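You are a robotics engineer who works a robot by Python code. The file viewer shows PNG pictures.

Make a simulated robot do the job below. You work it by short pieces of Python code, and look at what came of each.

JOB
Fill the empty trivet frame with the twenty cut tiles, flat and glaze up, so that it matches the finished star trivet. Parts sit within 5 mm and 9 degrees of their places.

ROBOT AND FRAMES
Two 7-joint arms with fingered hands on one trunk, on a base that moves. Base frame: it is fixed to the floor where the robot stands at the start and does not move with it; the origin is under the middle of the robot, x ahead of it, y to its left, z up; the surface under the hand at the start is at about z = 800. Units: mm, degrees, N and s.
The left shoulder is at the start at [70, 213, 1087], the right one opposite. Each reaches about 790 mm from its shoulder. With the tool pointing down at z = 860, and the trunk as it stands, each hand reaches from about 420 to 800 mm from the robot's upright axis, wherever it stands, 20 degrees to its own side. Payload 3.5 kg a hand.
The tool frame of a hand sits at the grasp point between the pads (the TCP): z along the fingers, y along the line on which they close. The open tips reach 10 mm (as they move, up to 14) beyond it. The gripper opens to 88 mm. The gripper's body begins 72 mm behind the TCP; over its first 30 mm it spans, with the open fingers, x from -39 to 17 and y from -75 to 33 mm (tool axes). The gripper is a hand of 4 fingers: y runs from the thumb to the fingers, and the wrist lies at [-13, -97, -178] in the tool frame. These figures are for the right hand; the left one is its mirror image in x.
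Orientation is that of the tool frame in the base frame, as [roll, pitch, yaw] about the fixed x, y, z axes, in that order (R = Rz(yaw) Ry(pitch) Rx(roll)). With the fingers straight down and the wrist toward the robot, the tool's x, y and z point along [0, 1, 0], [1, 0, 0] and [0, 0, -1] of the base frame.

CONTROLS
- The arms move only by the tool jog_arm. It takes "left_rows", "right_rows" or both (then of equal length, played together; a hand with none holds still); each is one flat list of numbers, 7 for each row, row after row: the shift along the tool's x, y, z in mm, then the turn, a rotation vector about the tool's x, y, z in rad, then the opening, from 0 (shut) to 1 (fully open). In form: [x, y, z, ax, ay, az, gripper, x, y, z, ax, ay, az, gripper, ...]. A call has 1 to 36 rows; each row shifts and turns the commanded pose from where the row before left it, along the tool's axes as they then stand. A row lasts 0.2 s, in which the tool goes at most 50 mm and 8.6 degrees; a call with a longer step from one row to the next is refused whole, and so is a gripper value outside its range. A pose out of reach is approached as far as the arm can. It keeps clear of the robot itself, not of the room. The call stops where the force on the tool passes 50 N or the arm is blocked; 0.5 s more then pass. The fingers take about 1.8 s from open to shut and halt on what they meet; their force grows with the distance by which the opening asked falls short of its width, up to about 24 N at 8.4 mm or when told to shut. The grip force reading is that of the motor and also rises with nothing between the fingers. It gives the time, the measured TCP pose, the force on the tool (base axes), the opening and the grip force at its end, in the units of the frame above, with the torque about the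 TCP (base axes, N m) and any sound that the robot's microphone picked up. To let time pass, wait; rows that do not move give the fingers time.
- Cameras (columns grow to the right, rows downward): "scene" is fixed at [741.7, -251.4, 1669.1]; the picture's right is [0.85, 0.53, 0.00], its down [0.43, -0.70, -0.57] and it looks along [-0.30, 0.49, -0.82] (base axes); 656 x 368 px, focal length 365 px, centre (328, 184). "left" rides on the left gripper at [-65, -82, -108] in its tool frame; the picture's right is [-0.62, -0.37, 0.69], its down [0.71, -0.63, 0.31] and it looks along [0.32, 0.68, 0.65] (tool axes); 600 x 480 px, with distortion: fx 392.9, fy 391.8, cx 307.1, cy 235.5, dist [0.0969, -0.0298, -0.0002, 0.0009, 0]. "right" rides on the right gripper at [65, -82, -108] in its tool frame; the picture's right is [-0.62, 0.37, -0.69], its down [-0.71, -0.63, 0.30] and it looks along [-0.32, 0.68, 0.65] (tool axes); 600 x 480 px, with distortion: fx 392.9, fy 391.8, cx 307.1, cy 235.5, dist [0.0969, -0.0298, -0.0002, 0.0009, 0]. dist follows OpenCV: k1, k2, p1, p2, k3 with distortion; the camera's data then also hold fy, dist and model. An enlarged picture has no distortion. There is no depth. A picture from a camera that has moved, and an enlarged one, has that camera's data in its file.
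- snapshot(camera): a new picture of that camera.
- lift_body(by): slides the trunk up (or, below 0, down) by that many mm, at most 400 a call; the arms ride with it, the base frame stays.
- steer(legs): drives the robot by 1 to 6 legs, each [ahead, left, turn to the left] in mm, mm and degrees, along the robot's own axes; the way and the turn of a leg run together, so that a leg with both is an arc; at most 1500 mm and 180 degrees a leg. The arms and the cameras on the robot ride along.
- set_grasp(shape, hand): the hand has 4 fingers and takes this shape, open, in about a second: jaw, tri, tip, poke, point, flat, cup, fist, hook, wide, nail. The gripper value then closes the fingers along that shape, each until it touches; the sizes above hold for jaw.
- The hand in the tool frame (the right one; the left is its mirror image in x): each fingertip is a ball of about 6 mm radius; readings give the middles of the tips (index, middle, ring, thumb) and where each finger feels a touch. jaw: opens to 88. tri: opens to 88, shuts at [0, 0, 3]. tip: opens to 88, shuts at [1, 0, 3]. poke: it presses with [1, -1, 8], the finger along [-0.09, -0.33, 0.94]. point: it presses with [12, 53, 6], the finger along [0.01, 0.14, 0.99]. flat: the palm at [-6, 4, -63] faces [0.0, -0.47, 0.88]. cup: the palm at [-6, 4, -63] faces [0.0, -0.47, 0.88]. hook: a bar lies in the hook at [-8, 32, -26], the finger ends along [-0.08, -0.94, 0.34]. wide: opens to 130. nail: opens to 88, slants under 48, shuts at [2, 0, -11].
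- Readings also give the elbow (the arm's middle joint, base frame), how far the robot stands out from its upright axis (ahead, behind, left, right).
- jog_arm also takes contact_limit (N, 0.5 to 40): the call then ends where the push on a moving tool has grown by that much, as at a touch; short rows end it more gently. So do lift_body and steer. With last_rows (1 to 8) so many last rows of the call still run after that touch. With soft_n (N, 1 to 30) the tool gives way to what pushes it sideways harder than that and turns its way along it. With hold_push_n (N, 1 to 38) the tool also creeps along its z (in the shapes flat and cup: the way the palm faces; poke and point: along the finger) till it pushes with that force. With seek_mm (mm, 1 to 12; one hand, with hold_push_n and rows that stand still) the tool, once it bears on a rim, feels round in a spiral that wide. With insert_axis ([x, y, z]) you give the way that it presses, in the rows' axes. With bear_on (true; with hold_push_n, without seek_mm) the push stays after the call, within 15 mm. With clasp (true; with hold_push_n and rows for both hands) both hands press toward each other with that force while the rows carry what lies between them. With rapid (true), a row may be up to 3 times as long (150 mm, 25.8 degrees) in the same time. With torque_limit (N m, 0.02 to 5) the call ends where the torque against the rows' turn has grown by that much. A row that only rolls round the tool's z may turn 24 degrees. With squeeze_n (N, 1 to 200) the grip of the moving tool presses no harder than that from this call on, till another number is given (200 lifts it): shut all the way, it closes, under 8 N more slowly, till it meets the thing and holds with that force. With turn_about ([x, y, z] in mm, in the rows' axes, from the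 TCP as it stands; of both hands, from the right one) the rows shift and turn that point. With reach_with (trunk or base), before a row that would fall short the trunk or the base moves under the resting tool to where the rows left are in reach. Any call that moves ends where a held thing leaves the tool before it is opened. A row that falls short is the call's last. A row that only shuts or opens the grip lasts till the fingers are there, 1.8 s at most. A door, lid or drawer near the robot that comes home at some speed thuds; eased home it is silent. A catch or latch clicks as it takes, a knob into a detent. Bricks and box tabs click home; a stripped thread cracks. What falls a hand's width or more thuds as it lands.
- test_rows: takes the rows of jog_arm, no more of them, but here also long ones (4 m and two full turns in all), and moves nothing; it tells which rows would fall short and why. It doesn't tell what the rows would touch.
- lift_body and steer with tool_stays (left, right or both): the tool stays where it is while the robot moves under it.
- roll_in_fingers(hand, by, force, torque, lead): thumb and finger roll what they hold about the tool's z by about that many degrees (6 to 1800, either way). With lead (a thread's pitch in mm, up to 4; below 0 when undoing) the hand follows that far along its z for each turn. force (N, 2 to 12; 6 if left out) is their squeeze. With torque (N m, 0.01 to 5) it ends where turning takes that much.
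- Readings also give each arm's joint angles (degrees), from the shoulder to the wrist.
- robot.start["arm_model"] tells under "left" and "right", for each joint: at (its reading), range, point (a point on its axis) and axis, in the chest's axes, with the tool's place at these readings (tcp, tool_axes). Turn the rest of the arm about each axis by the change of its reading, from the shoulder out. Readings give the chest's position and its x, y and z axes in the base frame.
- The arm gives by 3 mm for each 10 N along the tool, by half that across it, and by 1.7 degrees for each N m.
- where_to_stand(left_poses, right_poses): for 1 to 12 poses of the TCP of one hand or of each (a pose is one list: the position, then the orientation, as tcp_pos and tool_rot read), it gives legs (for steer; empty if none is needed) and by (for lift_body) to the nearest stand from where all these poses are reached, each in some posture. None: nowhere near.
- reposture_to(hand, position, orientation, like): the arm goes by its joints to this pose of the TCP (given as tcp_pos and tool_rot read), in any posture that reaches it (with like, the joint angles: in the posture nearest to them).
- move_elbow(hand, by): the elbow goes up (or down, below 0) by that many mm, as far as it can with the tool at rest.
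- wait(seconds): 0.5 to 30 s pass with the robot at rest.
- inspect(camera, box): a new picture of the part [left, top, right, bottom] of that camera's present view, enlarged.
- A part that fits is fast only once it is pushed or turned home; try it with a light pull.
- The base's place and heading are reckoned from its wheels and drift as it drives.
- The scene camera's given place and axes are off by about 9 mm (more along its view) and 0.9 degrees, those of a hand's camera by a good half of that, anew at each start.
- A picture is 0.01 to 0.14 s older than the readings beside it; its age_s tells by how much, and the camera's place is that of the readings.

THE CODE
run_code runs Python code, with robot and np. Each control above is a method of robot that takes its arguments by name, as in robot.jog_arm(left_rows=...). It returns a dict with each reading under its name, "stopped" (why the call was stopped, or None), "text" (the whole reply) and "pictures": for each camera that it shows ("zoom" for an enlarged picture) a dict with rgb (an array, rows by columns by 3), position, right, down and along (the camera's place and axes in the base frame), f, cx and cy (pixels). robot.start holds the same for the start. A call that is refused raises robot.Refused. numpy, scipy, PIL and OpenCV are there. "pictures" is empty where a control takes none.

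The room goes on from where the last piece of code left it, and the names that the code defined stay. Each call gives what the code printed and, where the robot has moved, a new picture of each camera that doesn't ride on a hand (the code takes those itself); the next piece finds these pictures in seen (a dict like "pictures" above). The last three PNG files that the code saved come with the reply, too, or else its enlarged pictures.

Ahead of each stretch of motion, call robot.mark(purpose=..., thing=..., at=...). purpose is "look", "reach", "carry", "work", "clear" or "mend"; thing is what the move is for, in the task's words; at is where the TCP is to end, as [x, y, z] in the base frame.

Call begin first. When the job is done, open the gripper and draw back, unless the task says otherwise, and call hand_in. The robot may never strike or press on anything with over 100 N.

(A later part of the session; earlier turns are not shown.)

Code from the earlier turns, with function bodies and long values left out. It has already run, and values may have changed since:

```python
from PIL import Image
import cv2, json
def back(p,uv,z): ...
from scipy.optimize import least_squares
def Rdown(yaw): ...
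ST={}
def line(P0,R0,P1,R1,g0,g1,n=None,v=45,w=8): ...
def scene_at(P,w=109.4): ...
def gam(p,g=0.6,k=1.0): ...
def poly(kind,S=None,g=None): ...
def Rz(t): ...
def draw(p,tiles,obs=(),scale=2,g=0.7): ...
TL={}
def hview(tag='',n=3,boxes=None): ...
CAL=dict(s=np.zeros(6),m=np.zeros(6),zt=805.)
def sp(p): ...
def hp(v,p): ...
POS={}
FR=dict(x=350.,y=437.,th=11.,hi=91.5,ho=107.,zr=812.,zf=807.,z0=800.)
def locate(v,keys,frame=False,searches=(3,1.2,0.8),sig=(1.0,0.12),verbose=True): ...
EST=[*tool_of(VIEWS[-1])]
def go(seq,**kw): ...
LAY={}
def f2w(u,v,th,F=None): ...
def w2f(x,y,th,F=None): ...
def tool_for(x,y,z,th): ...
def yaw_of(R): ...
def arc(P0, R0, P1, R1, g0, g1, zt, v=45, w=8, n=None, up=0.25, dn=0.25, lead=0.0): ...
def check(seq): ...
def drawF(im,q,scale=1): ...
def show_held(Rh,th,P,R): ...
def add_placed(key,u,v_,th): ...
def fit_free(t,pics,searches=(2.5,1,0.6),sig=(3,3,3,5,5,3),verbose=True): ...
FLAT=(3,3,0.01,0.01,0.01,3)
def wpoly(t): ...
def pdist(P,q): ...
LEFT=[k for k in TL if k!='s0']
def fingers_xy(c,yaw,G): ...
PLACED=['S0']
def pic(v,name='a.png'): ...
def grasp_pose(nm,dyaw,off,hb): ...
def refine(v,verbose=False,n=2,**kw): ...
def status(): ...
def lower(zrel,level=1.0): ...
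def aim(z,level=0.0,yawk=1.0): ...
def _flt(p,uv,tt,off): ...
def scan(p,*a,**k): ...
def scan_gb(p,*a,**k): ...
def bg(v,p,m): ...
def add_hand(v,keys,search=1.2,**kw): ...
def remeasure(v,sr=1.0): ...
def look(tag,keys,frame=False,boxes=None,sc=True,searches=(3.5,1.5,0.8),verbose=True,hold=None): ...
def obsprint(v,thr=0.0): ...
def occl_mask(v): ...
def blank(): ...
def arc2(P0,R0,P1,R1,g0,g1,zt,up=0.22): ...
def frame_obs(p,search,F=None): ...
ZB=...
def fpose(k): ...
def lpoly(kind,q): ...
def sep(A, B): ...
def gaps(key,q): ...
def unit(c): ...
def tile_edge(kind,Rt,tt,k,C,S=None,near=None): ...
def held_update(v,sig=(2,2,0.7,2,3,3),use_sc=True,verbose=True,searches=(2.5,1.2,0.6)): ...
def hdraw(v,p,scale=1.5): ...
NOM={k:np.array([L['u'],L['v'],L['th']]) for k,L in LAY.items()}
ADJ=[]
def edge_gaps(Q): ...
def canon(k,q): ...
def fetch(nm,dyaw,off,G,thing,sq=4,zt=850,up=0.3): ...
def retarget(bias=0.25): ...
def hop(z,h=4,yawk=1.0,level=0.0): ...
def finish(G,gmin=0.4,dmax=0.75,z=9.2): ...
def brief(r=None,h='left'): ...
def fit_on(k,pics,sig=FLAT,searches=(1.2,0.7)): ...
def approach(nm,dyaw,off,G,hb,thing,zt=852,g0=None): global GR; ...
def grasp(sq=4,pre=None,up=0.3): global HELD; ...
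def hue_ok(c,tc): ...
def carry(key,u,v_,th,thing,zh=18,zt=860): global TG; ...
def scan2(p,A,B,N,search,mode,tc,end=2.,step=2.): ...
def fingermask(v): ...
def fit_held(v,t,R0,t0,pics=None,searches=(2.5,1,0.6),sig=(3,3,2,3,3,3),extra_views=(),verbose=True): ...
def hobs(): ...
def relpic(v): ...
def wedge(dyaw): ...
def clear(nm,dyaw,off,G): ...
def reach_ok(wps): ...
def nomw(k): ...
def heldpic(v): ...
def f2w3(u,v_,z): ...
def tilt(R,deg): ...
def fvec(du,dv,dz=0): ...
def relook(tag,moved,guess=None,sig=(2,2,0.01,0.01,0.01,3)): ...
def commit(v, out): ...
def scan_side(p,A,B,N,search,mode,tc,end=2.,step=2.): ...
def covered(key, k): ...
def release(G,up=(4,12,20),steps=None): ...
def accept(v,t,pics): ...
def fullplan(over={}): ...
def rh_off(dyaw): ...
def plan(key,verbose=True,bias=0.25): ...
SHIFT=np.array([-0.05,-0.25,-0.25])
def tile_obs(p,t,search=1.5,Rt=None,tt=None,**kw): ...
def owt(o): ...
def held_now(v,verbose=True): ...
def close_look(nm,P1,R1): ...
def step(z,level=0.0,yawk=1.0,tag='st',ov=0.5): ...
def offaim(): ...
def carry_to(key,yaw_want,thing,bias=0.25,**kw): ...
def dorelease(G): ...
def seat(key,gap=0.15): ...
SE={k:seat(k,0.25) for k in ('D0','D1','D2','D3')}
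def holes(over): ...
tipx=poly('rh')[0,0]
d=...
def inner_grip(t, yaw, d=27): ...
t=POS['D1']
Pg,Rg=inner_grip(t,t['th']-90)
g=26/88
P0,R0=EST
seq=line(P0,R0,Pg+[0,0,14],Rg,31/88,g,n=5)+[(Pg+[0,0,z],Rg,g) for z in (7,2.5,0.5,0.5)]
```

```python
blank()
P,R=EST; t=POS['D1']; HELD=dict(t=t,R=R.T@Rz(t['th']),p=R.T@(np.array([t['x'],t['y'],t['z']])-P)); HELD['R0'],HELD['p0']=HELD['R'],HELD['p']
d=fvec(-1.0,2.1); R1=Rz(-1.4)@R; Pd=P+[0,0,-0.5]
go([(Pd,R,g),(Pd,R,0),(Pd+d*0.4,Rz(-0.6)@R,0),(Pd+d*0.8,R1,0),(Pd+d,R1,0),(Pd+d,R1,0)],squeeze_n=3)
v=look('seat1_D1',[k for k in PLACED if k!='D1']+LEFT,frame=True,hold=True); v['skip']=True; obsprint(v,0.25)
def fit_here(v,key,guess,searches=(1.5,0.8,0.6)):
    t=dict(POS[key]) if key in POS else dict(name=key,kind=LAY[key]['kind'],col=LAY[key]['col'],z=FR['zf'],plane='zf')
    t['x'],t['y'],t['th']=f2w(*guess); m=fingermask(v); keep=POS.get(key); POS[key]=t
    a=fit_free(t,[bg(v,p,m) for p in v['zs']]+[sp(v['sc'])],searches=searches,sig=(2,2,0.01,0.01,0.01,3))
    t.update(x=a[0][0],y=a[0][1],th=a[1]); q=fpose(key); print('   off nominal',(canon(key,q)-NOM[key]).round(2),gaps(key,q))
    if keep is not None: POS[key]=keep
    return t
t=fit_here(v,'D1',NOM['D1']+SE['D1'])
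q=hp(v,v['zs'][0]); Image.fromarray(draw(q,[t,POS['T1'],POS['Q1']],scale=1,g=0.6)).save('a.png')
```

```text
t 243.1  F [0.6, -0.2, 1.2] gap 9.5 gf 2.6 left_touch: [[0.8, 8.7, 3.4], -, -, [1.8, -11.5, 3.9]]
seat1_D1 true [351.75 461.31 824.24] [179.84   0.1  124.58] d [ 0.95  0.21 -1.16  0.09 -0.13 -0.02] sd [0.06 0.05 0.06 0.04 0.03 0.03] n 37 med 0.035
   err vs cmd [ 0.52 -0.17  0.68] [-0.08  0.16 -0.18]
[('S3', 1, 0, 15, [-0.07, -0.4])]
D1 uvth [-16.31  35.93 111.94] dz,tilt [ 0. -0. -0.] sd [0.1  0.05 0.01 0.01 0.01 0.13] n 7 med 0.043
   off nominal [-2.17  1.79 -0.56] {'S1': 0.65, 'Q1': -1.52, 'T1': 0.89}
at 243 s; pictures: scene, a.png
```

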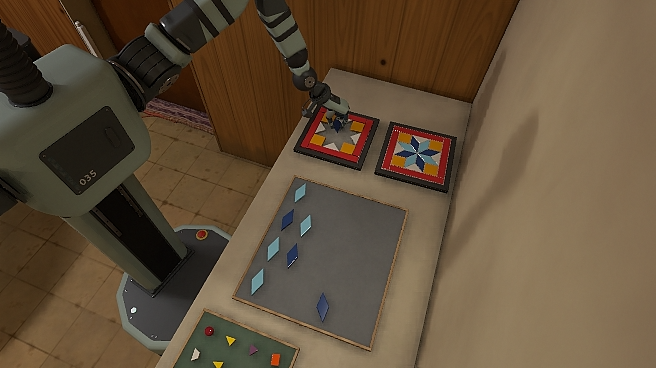

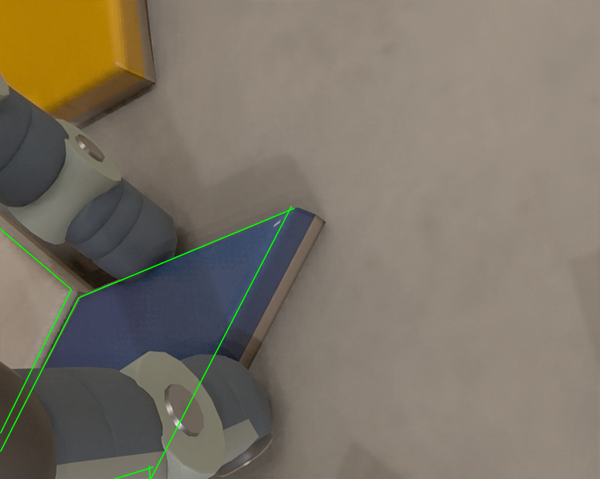

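```python
blank()
P,R=EST; d=fvec(0.75,0.75); g=27/88
go([(P+d*0.5,R,0),(P+d,R,0),(P+d,R,0)])
robot.mark(purpose='clear',thing='first dark blue diamond',at=[float(x) for x in P+d+[0,0,28]])
P=P+d; go([(P,R,g),(P,R,g)]+[(P+[0,0,z],R,g) for z in (4,13,22,28)])
v,out=relook('seat2_D1',['D1','Q1','T1','S2','S1'],{'D1':NOM['D1']+[-1.5,2.4,0],'Q1':fpose('Q1')+[-1.4,0,0]})
sc=sp(scene_at([FR['x'],FR['y'],815])); 
Image.fromarray(np.hstack([draw(hp(v,v['zs'][0]),list(out.values()),scale=1,g=0.6)[:478],np.pad(draw(sc,list(out.values()),scale=1),((0,110),(0,0),(0,0)))])).save('a.png')
print({k:fpose(k).round(2).tolist() for k in out})
```

```text
t 243.7  F [0.1, -0.5, 1.8] gap 9.3 gf 2.9 left_touch: [[1.2, 7.9, 3.9], -, -, [2.0, -12.3, 4.2]]
t 246.3  F [-0.6, 0.0, 0.3] gap 28.1 gf 0.1 
seat2_D1 true [352.84 461.33 851.28] [179.84   0.1  124.54] d [-0.36  0.83 -0.12  0.   -0.19 -0.06] sd [0.05 0.06 0.09 0.04 0.04 0.03] n 36 med 0.049
   err vs cmd [ 0.51 -0.87 -0.97] [-0.    0.   -0.04]
D1 uvth [-15.92  37.08 111.82] dz,tilt [ 0. -0. -0.] sd [0.09 0.04 0.01 0.01 0.01 0.13] n 10 med 0.031
Q1 uvth [-49.27  49.94  -0.35] dz,tilt [-0. -0.  0.] sd [0.08 0.08 0.01 0.01 0.01 0.32] n 4 med 0.053
T1 uvth [ -1.37  60.56 -89.91] dz,tilt [ 0.  0. -0.] sd [0.07 0.11 0.01 0.01 0.01 0.26] n 5 med 0.005
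S2 uvth [-79.7  -11.83  89.69] dz,tilt [ 0.  0. -0.] sd [0.11 0.08 0.01 0.01 0.01 0.1 ] n 2 med 0.003
S1 uvth [-10.88  80.13   0.08] dz,tilt [-0.  0.  0.] sd [0.09 0.08 0.01 0.01 0.01 0.09] n 3 med 0.03
{'D1': [-13.88, 33.98, 114.38], 'Q1': [-48.06, 49.85, 0.5], 'T1': [-1.55, 60.5, -89.51], 'S2': [-79.53, -11.79, 89.67], 'S1': [-10.81, 80.03, 0.12]}
at 246 s; pictures: scene, a.png
```

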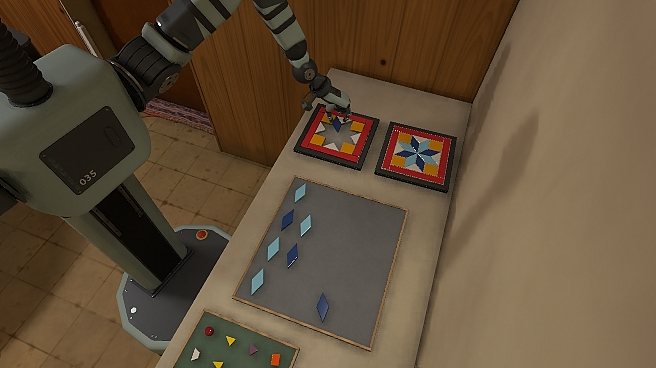

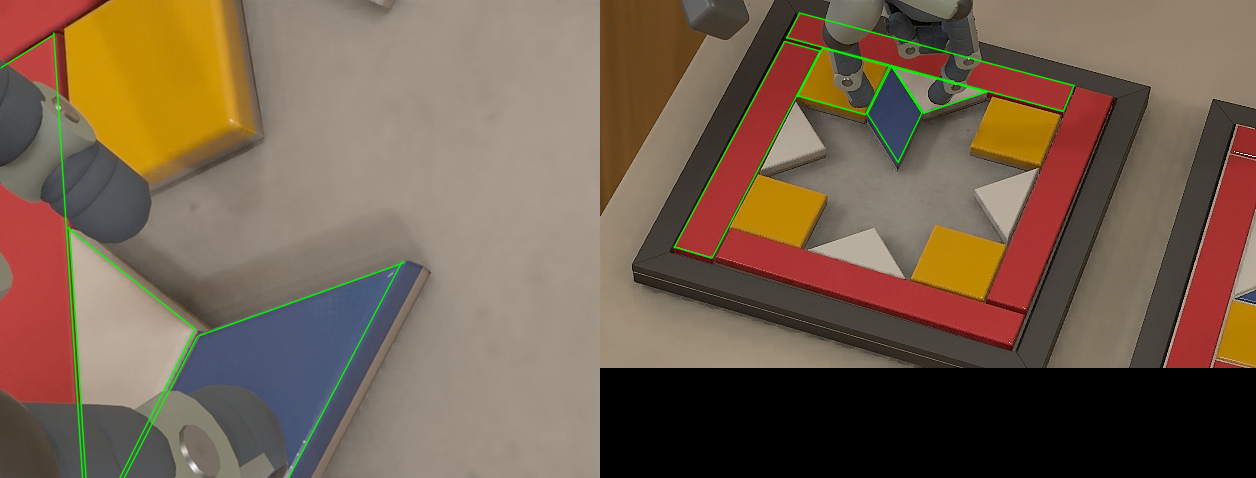

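```python
blank()
commit(v,{k:out[k] for k in ('D1','Q1','T1')})
offw=tipx-(29*0.924-2.0); print(offw)
vc=fetch('d18',-90,(offw,0.2),28,'second dark blue diamond',sq=5); hobs()
print('corners in tool',(np.c_[poly('rh'),np.zeros(4)]@HELD['R'].T+HELD['p']).round(1)[:,:2].tolist())
P,R=EST; x,y,_=f2w(*NOM['D3'])
robot.mark(purpose='carry',thing='second dark blue diamond',at=[float(x),float(y),823.])
go([(P+[0,0,z],R,0) for z in (3,9,15,18)])
v=look('lift_d18',LEFT,hold=True); v['skip']=True; held_update(v,use_sc=False,sig=(2,2,0.5,2,6,1)); hobs()
Image.fromarray(np.hstack([hdraw(vc,vc['zs'][0],1.0),hdraw(v,v['zs'][0],1.0)])).save('a.png')
```

```text
refined [352.87 461.27 851.31] d [-0.33  0.77 -0.09  0.01 -0.17 -0.05] med 0.038 max 0.25
   D1 [-15.81  37.01 111.6 ] off nominal [-1.66  2.87 -0.9 ] {'S1': -0.49, 'Q1': 0.33, 'T1': -0.01}
   Q1 [-49.15  50.    -0.37] off nominal [-0.87  1.72 -0.37] {'S2': 0.08, 'S1': -0.11, 'T2': 3.18, 'T1': 1.25, 'D1': 0.33}
   T1 [ -1.35  60.58 -89.96] off nominal [-1.35  1.72  0.04] {'S1': 0.11, 'Q0': 3.79, 'Q1': 1.25, 'D1': -0.01}
10.736075700915865
t 250.2  F [0.1, 0.6, -0.4] gap 28.5 gf 0.0 
hov_d18 true [404.9  117.71 832.97] [179.93  -0.53  97.3 ] d [ 0.5  -0.19 -0.63  0.14 -0.05  0.09] sd [0.1  0.09 0.15 0.06 0.07 0.06] n 41 med 0.042
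   err vs cmd [-0.9   1.54 -0.55] [ 0.54 -0.    0.12]
   refined [404.84 117.77 833.05] d [ 0.44 -0.13 -0.55  0.06 -0.02  0.04] med 0.049 max 0.2
t 253.6  F [-1.2, 1.3, 0.4] gap 16.5 gf 3.2 left_touch: [[-2.2, 9.4, 4.8], -, -, [-2.3, -11.9, 1.6]] a touch in row 7; it went on from row 10
held: t [-11.24  -0.82  10.36] dx [-0.5   0.62 -0.01  0.    0.   -1.57] sd [0.12 0.1  0.1  0.05 0.05 0.19] n 8 med 0.039
   since grasp: dp [-0.5  -0.62  0.01] drot [ 0.    0.   -1.57]
[('1', 2, 17, [-0.02, 0.04]), ('1', 3, 16, [0.09, 0.19]), ('2', 0, 17, [0.02, -0.02]), ('3', 0, 10, [0.07, -0.06]), ('1', 2, 17, [-0.03, 0.03]), ('1', 3, 16, [0.08, 0.19]), ('2', 0, 17, [0.01, -0.01]), ('3', 0, 6, [0.11, -0.02])]
corners in tool [[24.3, 0.2], [-10.8, -15.5], [-46.8, -1.8], [-11.6, 13.9]]
t 254.8 stopped in row 4 (left hand): the held thing left the tool; the commanded pose is now the measured one F [0.6, 0.6, -0.6] gap 6.6 gf 0.0 
lift_d18 true [405.86 116.91 830.06] [-179.9     0.39   97.21] d [-1.14 -0.09  1.46  0.02 -0.09  0.01] sd [0.16 0.11 0.19 0.07 0.07 0.07] n 23 med 0.03
   err vs cmd [-1.14 -0.09  1.46] [ 0.02 -0.09  0.01]
no edges
   since grasp: dp [0. 0. 0.] drot [0. 0. 0.]
[]
at 255 s; pictures: scene, a.png
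```

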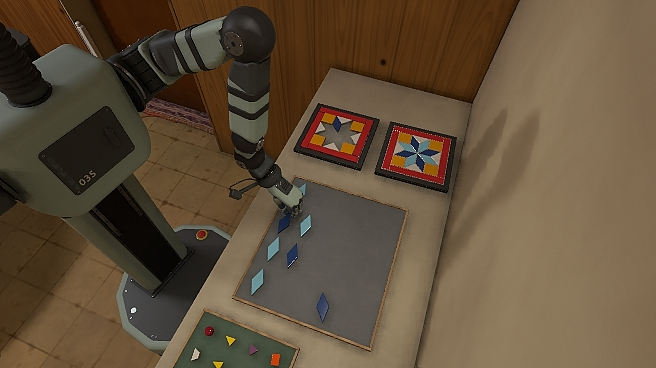

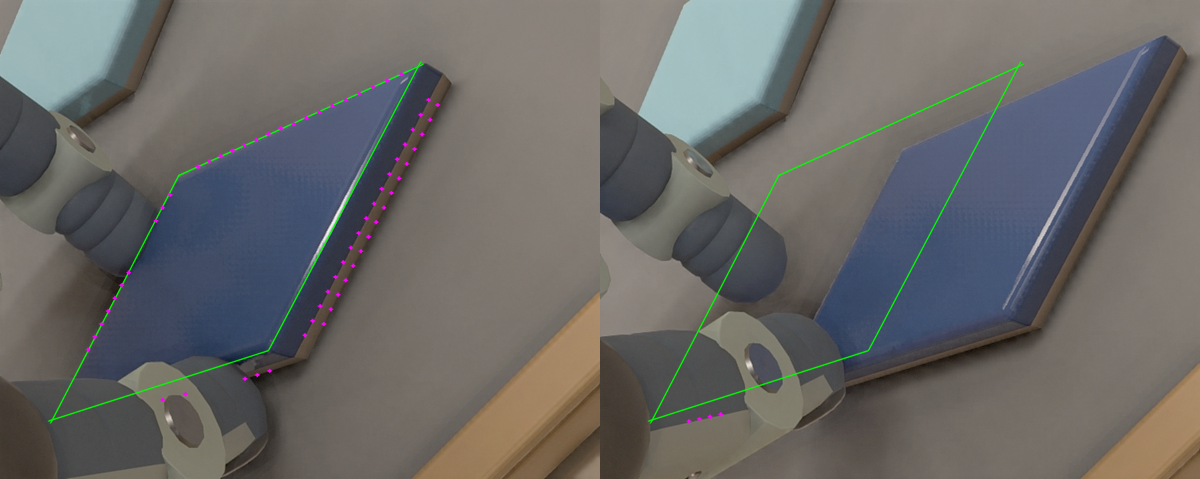

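```python
import inspect as _i
blank()
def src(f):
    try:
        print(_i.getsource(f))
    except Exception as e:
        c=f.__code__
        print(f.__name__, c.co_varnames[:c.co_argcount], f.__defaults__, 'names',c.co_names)
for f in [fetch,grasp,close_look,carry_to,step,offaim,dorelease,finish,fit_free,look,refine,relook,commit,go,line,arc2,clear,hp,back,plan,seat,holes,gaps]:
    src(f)
print(LEFT); print(POS['d18']); print(TL['d18']); print(EST)
```

```text
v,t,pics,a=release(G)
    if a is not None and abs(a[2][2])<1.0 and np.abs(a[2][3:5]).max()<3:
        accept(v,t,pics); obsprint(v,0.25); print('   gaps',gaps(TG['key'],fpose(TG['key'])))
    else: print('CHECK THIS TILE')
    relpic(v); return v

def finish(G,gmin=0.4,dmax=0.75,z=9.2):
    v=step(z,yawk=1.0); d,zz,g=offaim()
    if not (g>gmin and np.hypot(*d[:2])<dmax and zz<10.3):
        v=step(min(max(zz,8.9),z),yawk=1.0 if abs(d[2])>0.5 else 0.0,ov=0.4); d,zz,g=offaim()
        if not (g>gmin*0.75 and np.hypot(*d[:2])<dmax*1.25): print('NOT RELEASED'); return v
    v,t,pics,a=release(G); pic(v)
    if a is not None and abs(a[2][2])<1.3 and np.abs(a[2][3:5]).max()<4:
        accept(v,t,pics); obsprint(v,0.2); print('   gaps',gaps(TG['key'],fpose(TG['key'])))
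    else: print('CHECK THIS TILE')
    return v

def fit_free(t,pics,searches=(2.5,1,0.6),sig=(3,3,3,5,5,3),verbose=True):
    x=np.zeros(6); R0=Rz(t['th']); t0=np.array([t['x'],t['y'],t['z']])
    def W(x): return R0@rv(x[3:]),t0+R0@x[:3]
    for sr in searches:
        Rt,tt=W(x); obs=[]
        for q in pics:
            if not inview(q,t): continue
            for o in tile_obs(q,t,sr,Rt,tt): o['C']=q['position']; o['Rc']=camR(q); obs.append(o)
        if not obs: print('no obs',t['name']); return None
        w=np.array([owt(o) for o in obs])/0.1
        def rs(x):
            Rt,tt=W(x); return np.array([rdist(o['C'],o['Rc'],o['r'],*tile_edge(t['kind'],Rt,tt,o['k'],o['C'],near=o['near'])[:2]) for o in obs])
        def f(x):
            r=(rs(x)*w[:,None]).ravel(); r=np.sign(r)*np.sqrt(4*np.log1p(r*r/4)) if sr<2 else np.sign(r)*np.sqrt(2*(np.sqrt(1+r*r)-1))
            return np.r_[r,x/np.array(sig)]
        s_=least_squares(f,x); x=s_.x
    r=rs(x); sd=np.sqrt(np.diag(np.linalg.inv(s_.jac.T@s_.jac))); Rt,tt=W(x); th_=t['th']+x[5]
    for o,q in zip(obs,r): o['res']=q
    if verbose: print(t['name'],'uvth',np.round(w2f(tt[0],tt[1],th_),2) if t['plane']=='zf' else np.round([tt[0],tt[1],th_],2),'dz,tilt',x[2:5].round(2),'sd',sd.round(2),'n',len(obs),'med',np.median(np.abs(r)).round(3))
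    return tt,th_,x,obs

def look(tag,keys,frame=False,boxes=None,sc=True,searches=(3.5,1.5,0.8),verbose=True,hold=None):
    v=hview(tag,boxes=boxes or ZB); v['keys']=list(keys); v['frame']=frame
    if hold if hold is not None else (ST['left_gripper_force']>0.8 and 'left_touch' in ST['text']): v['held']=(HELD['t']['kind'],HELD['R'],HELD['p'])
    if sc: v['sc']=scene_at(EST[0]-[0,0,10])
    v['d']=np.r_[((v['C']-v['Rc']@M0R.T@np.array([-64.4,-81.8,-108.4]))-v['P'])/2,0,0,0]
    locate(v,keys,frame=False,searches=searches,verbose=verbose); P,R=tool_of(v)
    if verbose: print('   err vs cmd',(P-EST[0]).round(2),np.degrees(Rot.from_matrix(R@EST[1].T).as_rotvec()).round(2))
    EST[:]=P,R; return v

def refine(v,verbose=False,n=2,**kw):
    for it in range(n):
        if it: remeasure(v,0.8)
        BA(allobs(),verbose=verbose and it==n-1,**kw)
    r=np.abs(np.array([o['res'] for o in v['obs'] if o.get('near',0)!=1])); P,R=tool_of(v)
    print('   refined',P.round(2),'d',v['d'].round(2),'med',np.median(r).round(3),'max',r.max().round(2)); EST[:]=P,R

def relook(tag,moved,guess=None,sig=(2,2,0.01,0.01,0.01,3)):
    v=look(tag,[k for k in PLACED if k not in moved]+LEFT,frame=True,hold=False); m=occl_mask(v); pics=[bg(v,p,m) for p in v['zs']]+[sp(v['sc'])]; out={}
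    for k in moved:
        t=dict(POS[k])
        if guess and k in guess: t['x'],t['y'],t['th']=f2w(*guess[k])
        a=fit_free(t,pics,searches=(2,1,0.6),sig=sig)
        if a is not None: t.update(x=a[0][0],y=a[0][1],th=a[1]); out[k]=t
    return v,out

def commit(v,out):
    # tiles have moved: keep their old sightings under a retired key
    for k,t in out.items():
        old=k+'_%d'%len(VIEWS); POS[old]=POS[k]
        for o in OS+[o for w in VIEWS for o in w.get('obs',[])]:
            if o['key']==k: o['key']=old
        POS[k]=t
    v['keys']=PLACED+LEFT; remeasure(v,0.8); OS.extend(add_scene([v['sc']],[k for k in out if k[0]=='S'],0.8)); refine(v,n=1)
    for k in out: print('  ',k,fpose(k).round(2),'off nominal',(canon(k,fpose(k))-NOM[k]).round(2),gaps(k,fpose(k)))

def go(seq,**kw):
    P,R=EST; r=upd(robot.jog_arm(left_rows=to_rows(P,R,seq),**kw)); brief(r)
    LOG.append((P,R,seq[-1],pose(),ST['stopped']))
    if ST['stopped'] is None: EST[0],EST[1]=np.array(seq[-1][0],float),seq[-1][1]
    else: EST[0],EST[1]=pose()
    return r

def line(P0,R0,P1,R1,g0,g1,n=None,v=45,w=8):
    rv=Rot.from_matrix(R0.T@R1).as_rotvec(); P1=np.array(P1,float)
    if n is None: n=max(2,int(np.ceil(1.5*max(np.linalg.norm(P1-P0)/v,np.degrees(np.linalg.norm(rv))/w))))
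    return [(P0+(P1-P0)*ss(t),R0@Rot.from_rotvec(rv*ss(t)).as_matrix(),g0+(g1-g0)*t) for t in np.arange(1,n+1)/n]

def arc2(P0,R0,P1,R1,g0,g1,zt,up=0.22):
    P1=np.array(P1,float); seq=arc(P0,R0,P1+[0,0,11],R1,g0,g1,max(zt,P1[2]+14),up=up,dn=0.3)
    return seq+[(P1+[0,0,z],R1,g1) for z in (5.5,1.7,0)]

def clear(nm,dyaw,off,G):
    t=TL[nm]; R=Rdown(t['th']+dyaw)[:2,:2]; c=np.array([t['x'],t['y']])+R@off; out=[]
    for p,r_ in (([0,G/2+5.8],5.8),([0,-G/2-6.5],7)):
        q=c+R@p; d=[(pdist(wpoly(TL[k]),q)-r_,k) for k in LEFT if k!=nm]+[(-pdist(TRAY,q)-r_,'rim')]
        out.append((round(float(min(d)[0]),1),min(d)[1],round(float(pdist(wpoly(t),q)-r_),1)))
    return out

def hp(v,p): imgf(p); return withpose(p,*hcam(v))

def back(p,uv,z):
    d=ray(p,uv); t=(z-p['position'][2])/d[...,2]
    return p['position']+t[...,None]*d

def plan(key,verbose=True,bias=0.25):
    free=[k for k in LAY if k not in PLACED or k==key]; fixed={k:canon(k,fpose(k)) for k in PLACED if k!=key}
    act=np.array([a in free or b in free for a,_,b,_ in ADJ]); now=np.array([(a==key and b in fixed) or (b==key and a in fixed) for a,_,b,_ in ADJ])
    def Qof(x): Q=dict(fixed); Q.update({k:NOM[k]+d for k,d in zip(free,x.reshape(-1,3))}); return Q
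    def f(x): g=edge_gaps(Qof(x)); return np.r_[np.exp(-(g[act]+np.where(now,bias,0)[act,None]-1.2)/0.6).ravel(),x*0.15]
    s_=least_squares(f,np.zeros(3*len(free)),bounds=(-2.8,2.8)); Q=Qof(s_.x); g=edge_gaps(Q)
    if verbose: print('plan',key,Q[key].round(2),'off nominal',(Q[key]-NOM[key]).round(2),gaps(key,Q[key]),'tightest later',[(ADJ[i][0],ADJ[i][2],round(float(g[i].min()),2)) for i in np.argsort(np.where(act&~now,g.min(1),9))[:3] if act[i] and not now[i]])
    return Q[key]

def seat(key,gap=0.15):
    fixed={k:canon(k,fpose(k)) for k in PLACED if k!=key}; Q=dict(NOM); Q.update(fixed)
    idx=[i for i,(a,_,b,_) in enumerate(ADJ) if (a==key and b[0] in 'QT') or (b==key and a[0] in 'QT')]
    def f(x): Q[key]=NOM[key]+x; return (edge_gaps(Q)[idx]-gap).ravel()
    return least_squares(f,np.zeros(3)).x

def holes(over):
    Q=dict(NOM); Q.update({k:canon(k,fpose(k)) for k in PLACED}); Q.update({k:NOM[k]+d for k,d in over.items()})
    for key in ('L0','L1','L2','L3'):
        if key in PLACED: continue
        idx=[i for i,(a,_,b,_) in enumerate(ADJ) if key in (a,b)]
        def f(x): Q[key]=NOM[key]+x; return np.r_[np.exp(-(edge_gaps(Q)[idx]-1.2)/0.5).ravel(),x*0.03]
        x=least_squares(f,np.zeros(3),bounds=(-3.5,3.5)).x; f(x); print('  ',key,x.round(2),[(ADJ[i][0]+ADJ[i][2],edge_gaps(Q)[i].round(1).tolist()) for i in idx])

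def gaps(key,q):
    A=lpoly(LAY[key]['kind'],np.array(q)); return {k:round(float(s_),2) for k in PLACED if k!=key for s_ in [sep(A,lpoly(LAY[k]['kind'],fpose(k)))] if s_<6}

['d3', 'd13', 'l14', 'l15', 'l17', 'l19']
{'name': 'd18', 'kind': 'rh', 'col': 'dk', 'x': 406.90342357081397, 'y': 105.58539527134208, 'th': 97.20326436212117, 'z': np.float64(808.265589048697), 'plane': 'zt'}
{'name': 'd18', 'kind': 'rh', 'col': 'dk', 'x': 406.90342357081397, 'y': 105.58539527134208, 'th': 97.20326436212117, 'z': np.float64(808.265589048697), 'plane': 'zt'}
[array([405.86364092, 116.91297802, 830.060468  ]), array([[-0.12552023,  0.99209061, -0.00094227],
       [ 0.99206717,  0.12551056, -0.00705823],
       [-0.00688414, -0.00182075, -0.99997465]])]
at 255 s; pictures: none, as the robot has not moved
```

```python
blank()
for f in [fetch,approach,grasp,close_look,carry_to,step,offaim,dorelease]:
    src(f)
```

```text
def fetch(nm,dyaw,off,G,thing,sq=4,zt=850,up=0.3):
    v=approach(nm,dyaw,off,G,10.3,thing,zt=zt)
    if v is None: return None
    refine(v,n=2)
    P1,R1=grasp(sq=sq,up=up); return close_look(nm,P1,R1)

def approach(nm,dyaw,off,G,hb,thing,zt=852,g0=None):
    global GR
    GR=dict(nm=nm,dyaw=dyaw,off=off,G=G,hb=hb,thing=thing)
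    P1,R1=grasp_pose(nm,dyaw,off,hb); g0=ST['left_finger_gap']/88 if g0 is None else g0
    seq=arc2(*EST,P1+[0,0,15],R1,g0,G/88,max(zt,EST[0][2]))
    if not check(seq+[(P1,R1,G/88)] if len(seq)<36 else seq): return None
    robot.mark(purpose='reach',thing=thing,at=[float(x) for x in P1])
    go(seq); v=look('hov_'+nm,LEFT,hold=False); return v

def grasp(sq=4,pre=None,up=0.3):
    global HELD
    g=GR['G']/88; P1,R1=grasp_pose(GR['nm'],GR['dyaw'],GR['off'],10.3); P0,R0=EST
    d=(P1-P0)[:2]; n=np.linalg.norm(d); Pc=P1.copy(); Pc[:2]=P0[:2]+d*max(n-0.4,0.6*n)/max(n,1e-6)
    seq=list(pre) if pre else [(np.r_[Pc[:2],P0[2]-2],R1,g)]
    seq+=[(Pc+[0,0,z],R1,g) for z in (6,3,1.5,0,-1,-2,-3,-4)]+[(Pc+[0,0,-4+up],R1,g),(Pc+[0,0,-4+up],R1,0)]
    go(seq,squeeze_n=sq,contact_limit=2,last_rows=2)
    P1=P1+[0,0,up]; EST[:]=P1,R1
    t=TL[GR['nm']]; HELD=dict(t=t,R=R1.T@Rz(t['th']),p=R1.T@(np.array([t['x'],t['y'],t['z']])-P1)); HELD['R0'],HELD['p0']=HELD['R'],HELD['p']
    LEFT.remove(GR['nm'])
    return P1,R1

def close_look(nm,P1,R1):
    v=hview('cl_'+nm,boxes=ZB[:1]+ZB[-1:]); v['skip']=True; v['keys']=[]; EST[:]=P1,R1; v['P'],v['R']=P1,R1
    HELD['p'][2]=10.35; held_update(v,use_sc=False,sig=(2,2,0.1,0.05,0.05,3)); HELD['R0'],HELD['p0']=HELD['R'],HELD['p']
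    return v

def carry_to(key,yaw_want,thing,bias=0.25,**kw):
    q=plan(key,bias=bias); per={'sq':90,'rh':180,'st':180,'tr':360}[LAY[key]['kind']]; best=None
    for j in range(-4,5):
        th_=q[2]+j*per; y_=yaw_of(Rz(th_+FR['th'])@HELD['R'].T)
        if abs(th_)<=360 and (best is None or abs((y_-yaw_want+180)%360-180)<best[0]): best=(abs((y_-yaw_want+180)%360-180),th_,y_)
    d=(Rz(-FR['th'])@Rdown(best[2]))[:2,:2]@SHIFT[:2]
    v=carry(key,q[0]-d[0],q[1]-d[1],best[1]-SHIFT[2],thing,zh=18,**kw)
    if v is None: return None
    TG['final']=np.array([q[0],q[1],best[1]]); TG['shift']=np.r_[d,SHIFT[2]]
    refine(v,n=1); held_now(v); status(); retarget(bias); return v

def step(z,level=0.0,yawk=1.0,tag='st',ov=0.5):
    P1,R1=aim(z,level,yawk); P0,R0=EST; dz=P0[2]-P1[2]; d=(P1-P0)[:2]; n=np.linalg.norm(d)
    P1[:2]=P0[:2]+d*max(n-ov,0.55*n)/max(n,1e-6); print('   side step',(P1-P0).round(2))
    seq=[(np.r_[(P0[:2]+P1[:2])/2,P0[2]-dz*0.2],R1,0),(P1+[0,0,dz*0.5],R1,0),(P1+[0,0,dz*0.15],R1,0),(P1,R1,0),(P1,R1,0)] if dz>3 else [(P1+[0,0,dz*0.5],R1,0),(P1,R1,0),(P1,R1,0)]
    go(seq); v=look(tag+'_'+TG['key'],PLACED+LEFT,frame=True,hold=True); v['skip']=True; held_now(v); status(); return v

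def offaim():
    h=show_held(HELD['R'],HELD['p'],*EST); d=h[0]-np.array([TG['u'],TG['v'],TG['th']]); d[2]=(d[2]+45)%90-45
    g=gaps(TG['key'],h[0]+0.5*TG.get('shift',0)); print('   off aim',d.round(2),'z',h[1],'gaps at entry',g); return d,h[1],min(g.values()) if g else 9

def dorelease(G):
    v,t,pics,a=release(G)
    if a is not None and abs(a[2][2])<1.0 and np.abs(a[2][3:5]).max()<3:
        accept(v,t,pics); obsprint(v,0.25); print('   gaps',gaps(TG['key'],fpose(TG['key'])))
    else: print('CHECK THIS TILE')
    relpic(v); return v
at 255 s; pictures: none, as the robot has not moved
```

```python
blank()
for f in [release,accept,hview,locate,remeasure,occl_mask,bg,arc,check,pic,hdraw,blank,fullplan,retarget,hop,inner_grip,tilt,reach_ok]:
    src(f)
print(ZB)
```

```text
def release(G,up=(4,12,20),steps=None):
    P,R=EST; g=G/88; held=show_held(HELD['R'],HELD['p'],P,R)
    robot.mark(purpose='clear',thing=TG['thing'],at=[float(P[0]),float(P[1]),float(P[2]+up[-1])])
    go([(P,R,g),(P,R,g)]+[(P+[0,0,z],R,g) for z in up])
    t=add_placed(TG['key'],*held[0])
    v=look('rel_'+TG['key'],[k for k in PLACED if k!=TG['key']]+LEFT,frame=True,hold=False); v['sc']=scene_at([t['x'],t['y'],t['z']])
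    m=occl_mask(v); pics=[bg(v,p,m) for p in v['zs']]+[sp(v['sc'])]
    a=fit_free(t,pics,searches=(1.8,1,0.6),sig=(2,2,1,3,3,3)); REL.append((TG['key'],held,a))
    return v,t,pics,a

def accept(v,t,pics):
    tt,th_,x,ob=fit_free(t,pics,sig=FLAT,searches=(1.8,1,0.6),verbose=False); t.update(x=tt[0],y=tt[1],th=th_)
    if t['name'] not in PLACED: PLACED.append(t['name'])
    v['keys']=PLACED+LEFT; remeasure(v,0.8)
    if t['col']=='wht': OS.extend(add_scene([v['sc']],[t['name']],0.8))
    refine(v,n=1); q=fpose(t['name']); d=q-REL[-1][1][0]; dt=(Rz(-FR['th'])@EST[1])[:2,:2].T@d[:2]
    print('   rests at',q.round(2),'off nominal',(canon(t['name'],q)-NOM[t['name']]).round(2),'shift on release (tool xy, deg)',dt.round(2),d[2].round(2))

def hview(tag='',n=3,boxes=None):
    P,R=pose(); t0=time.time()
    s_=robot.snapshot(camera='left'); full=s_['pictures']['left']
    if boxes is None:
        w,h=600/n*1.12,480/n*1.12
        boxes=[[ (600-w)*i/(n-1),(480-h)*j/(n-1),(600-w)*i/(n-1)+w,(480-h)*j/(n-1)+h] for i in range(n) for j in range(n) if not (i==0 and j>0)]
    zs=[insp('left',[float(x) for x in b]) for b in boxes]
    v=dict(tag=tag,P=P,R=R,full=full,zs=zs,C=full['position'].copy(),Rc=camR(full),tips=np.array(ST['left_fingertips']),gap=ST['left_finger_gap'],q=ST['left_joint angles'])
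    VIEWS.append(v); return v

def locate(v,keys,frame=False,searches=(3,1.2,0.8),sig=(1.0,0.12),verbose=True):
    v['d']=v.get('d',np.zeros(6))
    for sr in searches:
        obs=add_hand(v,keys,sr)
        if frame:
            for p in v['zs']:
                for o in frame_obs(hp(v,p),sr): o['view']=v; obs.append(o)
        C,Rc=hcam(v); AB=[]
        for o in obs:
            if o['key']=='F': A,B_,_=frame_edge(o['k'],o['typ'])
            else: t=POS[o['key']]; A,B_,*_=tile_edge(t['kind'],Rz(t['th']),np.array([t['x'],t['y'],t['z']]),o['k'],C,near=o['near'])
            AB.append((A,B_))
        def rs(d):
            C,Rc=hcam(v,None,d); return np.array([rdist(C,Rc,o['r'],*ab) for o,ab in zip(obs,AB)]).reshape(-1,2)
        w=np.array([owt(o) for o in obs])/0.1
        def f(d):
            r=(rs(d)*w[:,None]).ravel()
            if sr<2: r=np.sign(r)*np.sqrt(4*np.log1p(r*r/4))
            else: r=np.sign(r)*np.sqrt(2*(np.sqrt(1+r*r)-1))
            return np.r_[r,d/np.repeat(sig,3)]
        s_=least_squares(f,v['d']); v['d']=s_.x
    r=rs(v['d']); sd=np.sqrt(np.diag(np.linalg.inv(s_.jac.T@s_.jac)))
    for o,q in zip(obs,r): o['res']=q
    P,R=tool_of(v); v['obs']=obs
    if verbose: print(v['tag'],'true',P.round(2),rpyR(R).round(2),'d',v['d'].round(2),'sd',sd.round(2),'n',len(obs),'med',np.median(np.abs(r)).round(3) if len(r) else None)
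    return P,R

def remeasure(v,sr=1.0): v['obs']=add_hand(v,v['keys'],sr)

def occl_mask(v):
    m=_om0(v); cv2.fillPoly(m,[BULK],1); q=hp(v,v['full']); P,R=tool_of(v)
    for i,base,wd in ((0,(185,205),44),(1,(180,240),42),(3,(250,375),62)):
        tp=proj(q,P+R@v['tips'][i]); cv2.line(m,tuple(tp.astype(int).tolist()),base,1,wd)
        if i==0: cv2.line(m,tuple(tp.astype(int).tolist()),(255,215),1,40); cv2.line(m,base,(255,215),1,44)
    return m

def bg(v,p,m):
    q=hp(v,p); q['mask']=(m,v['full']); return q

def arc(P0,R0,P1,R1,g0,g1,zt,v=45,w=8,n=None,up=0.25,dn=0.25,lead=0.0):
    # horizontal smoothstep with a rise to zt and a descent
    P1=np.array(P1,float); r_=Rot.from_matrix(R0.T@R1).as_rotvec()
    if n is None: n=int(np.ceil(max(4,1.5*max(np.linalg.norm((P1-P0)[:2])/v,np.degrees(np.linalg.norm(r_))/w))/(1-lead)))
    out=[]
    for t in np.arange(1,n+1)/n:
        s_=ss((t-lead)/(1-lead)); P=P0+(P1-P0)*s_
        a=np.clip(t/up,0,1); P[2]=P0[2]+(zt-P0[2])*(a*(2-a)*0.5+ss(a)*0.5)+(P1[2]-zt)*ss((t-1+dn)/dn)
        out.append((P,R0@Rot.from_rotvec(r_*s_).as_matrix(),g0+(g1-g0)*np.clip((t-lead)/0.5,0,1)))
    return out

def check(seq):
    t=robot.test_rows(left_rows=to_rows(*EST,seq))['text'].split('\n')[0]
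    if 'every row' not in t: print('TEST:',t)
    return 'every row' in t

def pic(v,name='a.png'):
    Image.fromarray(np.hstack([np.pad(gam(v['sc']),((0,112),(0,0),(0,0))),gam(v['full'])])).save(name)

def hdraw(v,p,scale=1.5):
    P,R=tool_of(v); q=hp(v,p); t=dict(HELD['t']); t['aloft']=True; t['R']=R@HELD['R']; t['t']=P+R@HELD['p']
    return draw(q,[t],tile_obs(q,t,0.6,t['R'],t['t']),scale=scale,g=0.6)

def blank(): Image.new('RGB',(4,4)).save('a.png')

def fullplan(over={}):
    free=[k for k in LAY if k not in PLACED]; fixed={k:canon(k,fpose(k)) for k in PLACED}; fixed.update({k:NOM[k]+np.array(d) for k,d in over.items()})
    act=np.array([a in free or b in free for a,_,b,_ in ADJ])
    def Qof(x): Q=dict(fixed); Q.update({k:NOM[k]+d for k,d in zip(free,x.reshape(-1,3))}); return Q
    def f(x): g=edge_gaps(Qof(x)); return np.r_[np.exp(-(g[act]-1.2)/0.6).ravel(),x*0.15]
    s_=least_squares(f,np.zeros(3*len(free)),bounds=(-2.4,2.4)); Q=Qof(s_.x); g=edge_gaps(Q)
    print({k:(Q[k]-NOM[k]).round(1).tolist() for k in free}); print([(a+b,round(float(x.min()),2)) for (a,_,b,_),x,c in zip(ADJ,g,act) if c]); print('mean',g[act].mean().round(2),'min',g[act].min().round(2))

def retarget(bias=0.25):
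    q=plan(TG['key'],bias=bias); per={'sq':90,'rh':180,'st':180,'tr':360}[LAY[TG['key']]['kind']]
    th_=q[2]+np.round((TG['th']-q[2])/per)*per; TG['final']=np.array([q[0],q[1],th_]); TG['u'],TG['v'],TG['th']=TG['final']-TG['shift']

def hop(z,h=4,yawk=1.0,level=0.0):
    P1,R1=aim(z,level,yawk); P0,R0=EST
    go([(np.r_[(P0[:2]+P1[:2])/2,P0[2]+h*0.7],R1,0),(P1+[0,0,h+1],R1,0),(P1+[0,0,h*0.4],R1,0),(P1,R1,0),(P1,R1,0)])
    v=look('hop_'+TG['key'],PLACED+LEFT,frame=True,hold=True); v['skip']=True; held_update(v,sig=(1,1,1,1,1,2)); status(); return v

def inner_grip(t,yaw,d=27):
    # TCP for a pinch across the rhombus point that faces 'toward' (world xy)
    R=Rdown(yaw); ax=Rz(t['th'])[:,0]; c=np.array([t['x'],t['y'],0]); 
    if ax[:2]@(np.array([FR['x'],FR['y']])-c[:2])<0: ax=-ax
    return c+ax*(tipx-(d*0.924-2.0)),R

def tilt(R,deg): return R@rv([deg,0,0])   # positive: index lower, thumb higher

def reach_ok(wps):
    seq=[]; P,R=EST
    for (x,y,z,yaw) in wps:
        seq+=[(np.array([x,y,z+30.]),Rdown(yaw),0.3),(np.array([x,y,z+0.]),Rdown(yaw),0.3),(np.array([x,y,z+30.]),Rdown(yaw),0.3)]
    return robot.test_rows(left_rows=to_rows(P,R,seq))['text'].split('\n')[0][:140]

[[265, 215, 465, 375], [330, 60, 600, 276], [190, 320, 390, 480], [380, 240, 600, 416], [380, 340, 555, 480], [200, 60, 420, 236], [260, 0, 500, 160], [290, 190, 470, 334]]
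at 255 s; pictures: none, as the robot has not moved
```

```python
print(v['tag'],v.keys())
q=hp(v,v['zs'][0])
pts=back(q,np.array([[565,37],[302,151],[432,322]],float),CAL['zt']+7.6); print(pts.round(1))
c=(pts[1]+pts[2])/2; ax=pts[0]-c; print(c,np.linalg.norm(ax),np.degrees(np.arctan2(ax[1],ax[0])),np.linalg.norm(pts[1]-pts[2]))
v2=look('slip',LEFT,hold=False)
t=dict(TL['d18']); t.update(name='d18b',x=c[0],y=c[1],th=np.degrees(np.arctan2(ax[1],ax[0]))%180)
m=occl_mask(v2); pics=[bg(v2,p,m) for p in v2['zs']]+[sp(v2['sc'])]
a=fit_free(t,pics,sig=FLAT)
t.update(x=a[0][0],y=a[0][1],th=a[1])
a=fit_free(t,pics,searches=(1,0.6),sig=(2,2,1,3,3,3))
pic(v2)
draw(hp(v2,v2['zs'][0]),[t],tile_obs(hp(v2,v2['zs'][0]),t,0.6,Rz(t['th']),np.array([t['x'],t['y'],t['z']])),scale=1.5,g=0.6)
print(t, FLAT)
```

```text
lift_d18 dict_keys(['tag', 'P', 'R', 'full', 'zs', 'C', 'Rc', 'tips', 'gap', 'q', 'keys', 'frame', 'held', 'sc', 'd', 'obs', 'skip'])
[[408.1  57.5 815.9]
 [419.1  94.3 815.9]
 [388.5  88.9 815.9]]
[403.83016367  91.57006543 815.86558905] 34.36511186103672 -82.94656447421502 31.03459499216368
slip true [405.86 116.91 830.06] [-179.9     0.39   97.21] d [-1.14 -0.09  1.46  0.02 -0.09  0.01] sd [0.16 0.11 0.19 0.07 0.07 0.07] n 23 med 0.031
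   err vs cmd [-0. -0.  0.] [ 0. -0.  0.]
d18b uvth [405.1   92.79  95.64] dz,tilt [-0.  0.  0.] sd [0.07 0.03 0.01 0.01 0.01 0.12] n 16 med 0.096
d18b uvth [405.02  92.78  95.59] dz,tilt [-0.1   1.41  0.23] sd [0.07 0.06 0.07 0.47 0.24 0.14] n 16 med 0.054
{'name': 'd18b', 'kind': 'rh', 'col': 'dk', 'x': np.float64(405.09974670773084), 'y': np.float64(92.79494850888203), 'th': np.float64(95.64452353337987), 'z': np.float64(808.265589048697), 'plane': 'zt'} (3, 3, 0.01, 0.01, 0.01, 3)
at 255 s; pictures: a.png
```

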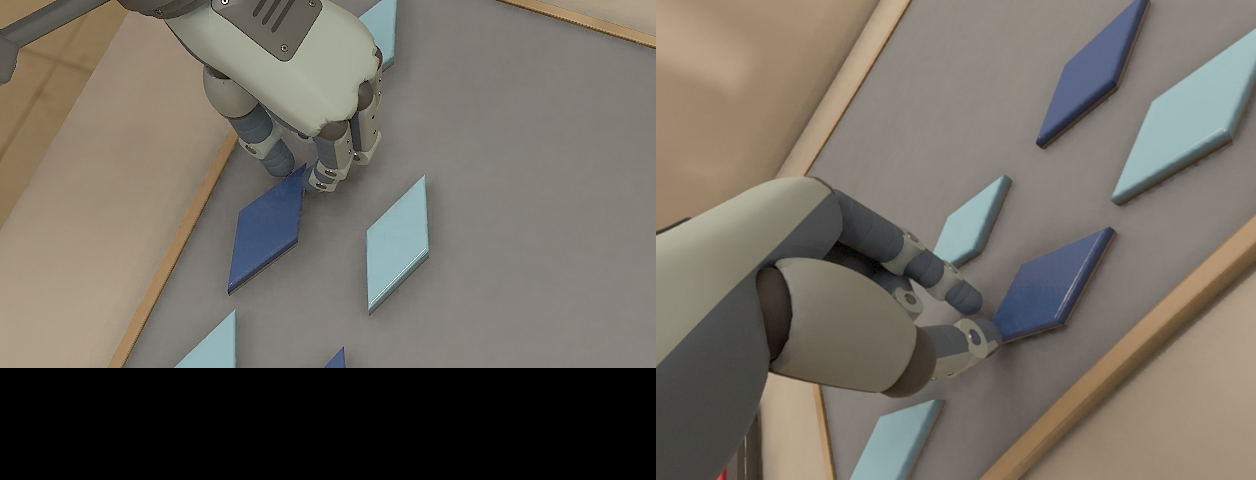

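```python
blank()
TL['d18b']=t; POS['d18b']=t; LEFT.append('d18b'); print(TL['d3'] is POS['d3'])
v2['keys']=list(LEFT); remeasure(v2,0.8); refine(v2,n=2)
print(POS['d18b'],TL['d18b'])
for dy in (-112.5,-67.5):
    print(dy,clear('d18b',dy,np.array([0,0.2]),33), grasp_pose('d18b',dy,(0,0.2),10.3)[0], yaw_of(grasp_pose('d18b',dy,(0,0.2),10.3)[1]))
print(yaw_of(EST[1]),SHIFT)
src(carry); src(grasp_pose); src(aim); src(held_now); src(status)
for k in PLACED: print(k,(canon(k,fpose(k))-NOM[k]).round(2))
print(NOM)
```

```text
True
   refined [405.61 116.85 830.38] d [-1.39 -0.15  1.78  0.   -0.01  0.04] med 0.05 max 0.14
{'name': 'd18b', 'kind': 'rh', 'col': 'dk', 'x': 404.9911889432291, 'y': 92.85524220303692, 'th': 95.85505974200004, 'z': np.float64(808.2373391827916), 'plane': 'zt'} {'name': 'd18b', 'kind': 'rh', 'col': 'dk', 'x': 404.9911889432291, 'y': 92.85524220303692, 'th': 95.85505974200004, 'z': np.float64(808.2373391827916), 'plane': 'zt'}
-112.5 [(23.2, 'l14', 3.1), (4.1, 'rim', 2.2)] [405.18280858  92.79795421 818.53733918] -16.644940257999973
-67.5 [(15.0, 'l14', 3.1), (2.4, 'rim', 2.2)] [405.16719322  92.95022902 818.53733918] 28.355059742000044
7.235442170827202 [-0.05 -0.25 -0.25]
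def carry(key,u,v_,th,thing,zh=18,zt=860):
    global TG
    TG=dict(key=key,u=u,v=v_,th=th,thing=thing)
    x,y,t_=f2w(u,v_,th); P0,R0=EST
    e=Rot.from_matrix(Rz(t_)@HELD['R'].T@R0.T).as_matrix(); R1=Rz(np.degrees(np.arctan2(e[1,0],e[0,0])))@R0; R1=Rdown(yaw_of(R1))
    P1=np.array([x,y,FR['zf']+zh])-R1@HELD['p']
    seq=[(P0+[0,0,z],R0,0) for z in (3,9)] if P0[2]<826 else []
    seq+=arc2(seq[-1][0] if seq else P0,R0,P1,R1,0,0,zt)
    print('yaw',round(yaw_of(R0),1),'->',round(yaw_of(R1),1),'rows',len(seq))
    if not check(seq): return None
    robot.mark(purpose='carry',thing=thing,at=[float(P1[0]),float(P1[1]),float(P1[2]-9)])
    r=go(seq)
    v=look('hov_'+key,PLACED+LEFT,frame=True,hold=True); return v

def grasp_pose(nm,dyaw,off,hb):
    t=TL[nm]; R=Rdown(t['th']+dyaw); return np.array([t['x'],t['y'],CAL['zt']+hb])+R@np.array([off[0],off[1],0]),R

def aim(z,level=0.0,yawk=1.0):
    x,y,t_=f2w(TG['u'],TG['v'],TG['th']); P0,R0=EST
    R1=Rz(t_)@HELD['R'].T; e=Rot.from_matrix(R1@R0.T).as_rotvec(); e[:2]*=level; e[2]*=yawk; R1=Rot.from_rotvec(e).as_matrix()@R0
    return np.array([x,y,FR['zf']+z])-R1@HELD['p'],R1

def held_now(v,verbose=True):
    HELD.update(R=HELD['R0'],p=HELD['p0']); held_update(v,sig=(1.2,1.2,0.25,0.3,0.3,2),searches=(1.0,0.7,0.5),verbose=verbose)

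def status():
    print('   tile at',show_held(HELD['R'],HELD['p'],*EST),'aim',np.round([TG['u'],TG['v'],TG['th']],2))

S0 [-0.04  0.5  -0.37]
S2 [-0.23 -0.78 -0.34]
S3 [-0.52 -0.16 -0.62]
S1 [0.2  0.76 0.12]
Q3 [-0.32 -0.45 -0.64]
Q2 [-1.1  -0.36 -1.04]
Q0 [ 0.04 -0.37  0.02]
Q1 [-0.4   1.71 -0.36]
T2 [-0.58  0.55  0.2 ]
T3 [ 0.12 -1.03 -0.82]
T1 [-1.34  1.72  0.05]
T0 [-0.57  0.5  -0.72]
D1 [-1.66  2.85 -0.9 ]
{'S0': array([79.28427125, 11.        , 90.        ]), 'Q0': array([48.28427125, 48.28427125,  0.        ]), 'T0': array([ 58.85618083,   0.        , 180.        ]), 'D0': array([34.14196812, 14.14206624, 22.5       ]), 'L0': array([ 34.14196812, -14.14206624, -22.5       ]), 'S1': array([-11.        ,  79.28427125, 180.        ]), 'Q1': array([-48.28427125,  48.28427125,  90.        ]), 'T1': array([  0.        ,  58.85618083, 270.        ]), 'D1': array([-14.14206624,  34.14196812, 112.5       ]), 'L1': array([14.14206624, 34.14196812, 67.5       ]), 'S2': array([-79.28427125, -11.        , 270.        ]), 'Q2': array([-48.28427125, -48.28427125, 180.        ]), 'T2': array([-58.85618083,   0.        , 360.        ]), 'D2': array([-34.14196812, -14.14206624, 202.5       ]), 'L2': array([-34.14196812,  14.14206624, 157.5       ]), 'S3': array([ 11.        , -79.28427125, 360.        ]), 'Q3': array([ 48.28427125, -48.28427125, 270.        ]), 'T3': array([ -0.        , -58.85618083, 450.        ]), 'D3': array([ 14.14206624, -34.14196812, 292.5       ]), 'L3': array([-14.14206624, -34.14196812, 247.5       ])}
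at 255 s; pictures: none, as the robot has not moved
```

```python
blank()
thing='dark blue diamond tile'
GR=dict(nm='d18b',dyaw=-112.5,off=(0,0.2),G=33,hb=10.3,thing=thing)
P1,R1=grasp_pose('d18b',-112.5,(0,0.2),10.3)
seq=line(*EST,P1+[0,0,15],R1,ST['left_finger_gap']/88,33/88,n=5)
seq=[(p,r,min(33/88,g+0.1)) for p,r,g in seq]+[(P1+[0,0,15],R1,33/88)]
if check(seq):
    robot.mark(purpose='mend',thing=thing,at=[float(x) for x in P1])
    go(seq); v=look('hov_d18b',LEFT,hold=False); refine(v,n=2)
    print(ST['left_finger_gap'])
    P1,R1=grasp(sq=3.5); vc=close_look('d18b',P1,R1)
    print(ST['text'][:900])
    Image.fromarray(np.hstack([gam(vc['full']),gam(cv2.resize(vc['zs'][0]['rgb'],(600,480)))])).save('a.png')
```

```text
t 256.6  F [0.0, 0.3, -0.1] gap 31.6 gf 0.1 
hov_d18b true [404.53  92.28 834.25] [179.72  -0.12  73.52] d [-0.07 -0.12 -0.25 -0.07  0.04  0.12] sd [0.13 0.07 0.16 0.05 0.04 0.04] n 41 med 0.065
   err vs cmd [-0.66 -0.52  0.72] [ 0.04 -0.3   0.17]
   refined [404.58  92.29 834.21] d [-0.02 -0.11 -0.29 -0.05  0.01  0.1 ] med 0.052 max 0.2
31.6
t 259.9  F [0.3, -0.6, 0.6] gap 20.4 gf 3.8 left_touch: [[0.0, 13.7, 3.9], -, -, [-0.5, -13.1, 2.7]] a touch in row 7; it went on from row 10
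held: t [-0.56 -0.36 10.35] dx [-0.45  0.37 -0.    0.    0.    0.07] sd [0.14 0.14 0.1  0.05 0.05 0.33] n 6 med 0.041
   since grasp: dp [-0.56 -0.16  0.  ] drot [0.   0.   0.07]
clock: 259.9
left_tcp_pos: [406.4, 93.0, 820.5]
left_tool_rot: [-179.9, 0.3, 73.5]
left_ft_force: [0.3, -0.6, 0.6]
left_wrist_torque: [0.0, 0.0, -0.04]
left_finger_gap: 20.4
left_gripper_force: 3.8
left_shape: tip
left_fingertips: [[-0.6, 16.3, 4.5], [8.0, -2.4, -42.4], [20.7, -5.8, -48.9], [-0.3, -17.6, 2.8]]
left_touch: [[0.0, 13.7, 3.9], -, -, [-0.5, -13.1, 2.7]]
left_joint angles: [121.4, 22.2, 3.3, 131.6, -10.4, 41.3, -42.7]
left_elbow: [319.7, 225.2, 1274.3]
right_tcp_pos: [448.9, -458.6, 1155.7]
right_tool_rot: [179.9, -0.2, 75.1]
right_ft_force: [0.9, -0.4, -0.3]
right_wrist_torque: [-0.02, 0.01, 0.0]
right_finger_gap: 87.5
right_gripper_force: 0.1
right_shape: jaw
right_fingertips: [[5.2, 48.7, 1.9], [-8.8, 49.7, 2.9], [-22.5, 49.9, -0.7], [-0.2, -50.3, 0.8]]
right_joint angles: [170.2, 57.0, 39.8, 112.3, 77.7, -10.3, -31.6]
right_elbow: [122.9, -548.3, 1328.4]
left joints allow
Traceback (most recent call last):
  File "code109", line 13, in <module>
    Image.fromarray(np.hstack([gam(vc['full']),gam(cv2.resize(vc['zs'][0]['rgb'],(600,480)))])).save('a.png')
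                                               ~~~^^^^^^^^^^^^^^^^^^^^^^^^^^^^^^^^^^^^^^^^^^
  File "code10", line 2, in gam
    def gam(p,g=0.6,k=1.0): return np.clip(255*k*(p['rgb']/255.)**g,0,255).astype(np.uint8)
                                                  ~^^^^^^^
IndexError: only integers, slices (`:`), ellipsis (`...`), numpy.newaxis (`None`) and integer or boolean arrays are valid indices
at 260 s; pictures: scene
```

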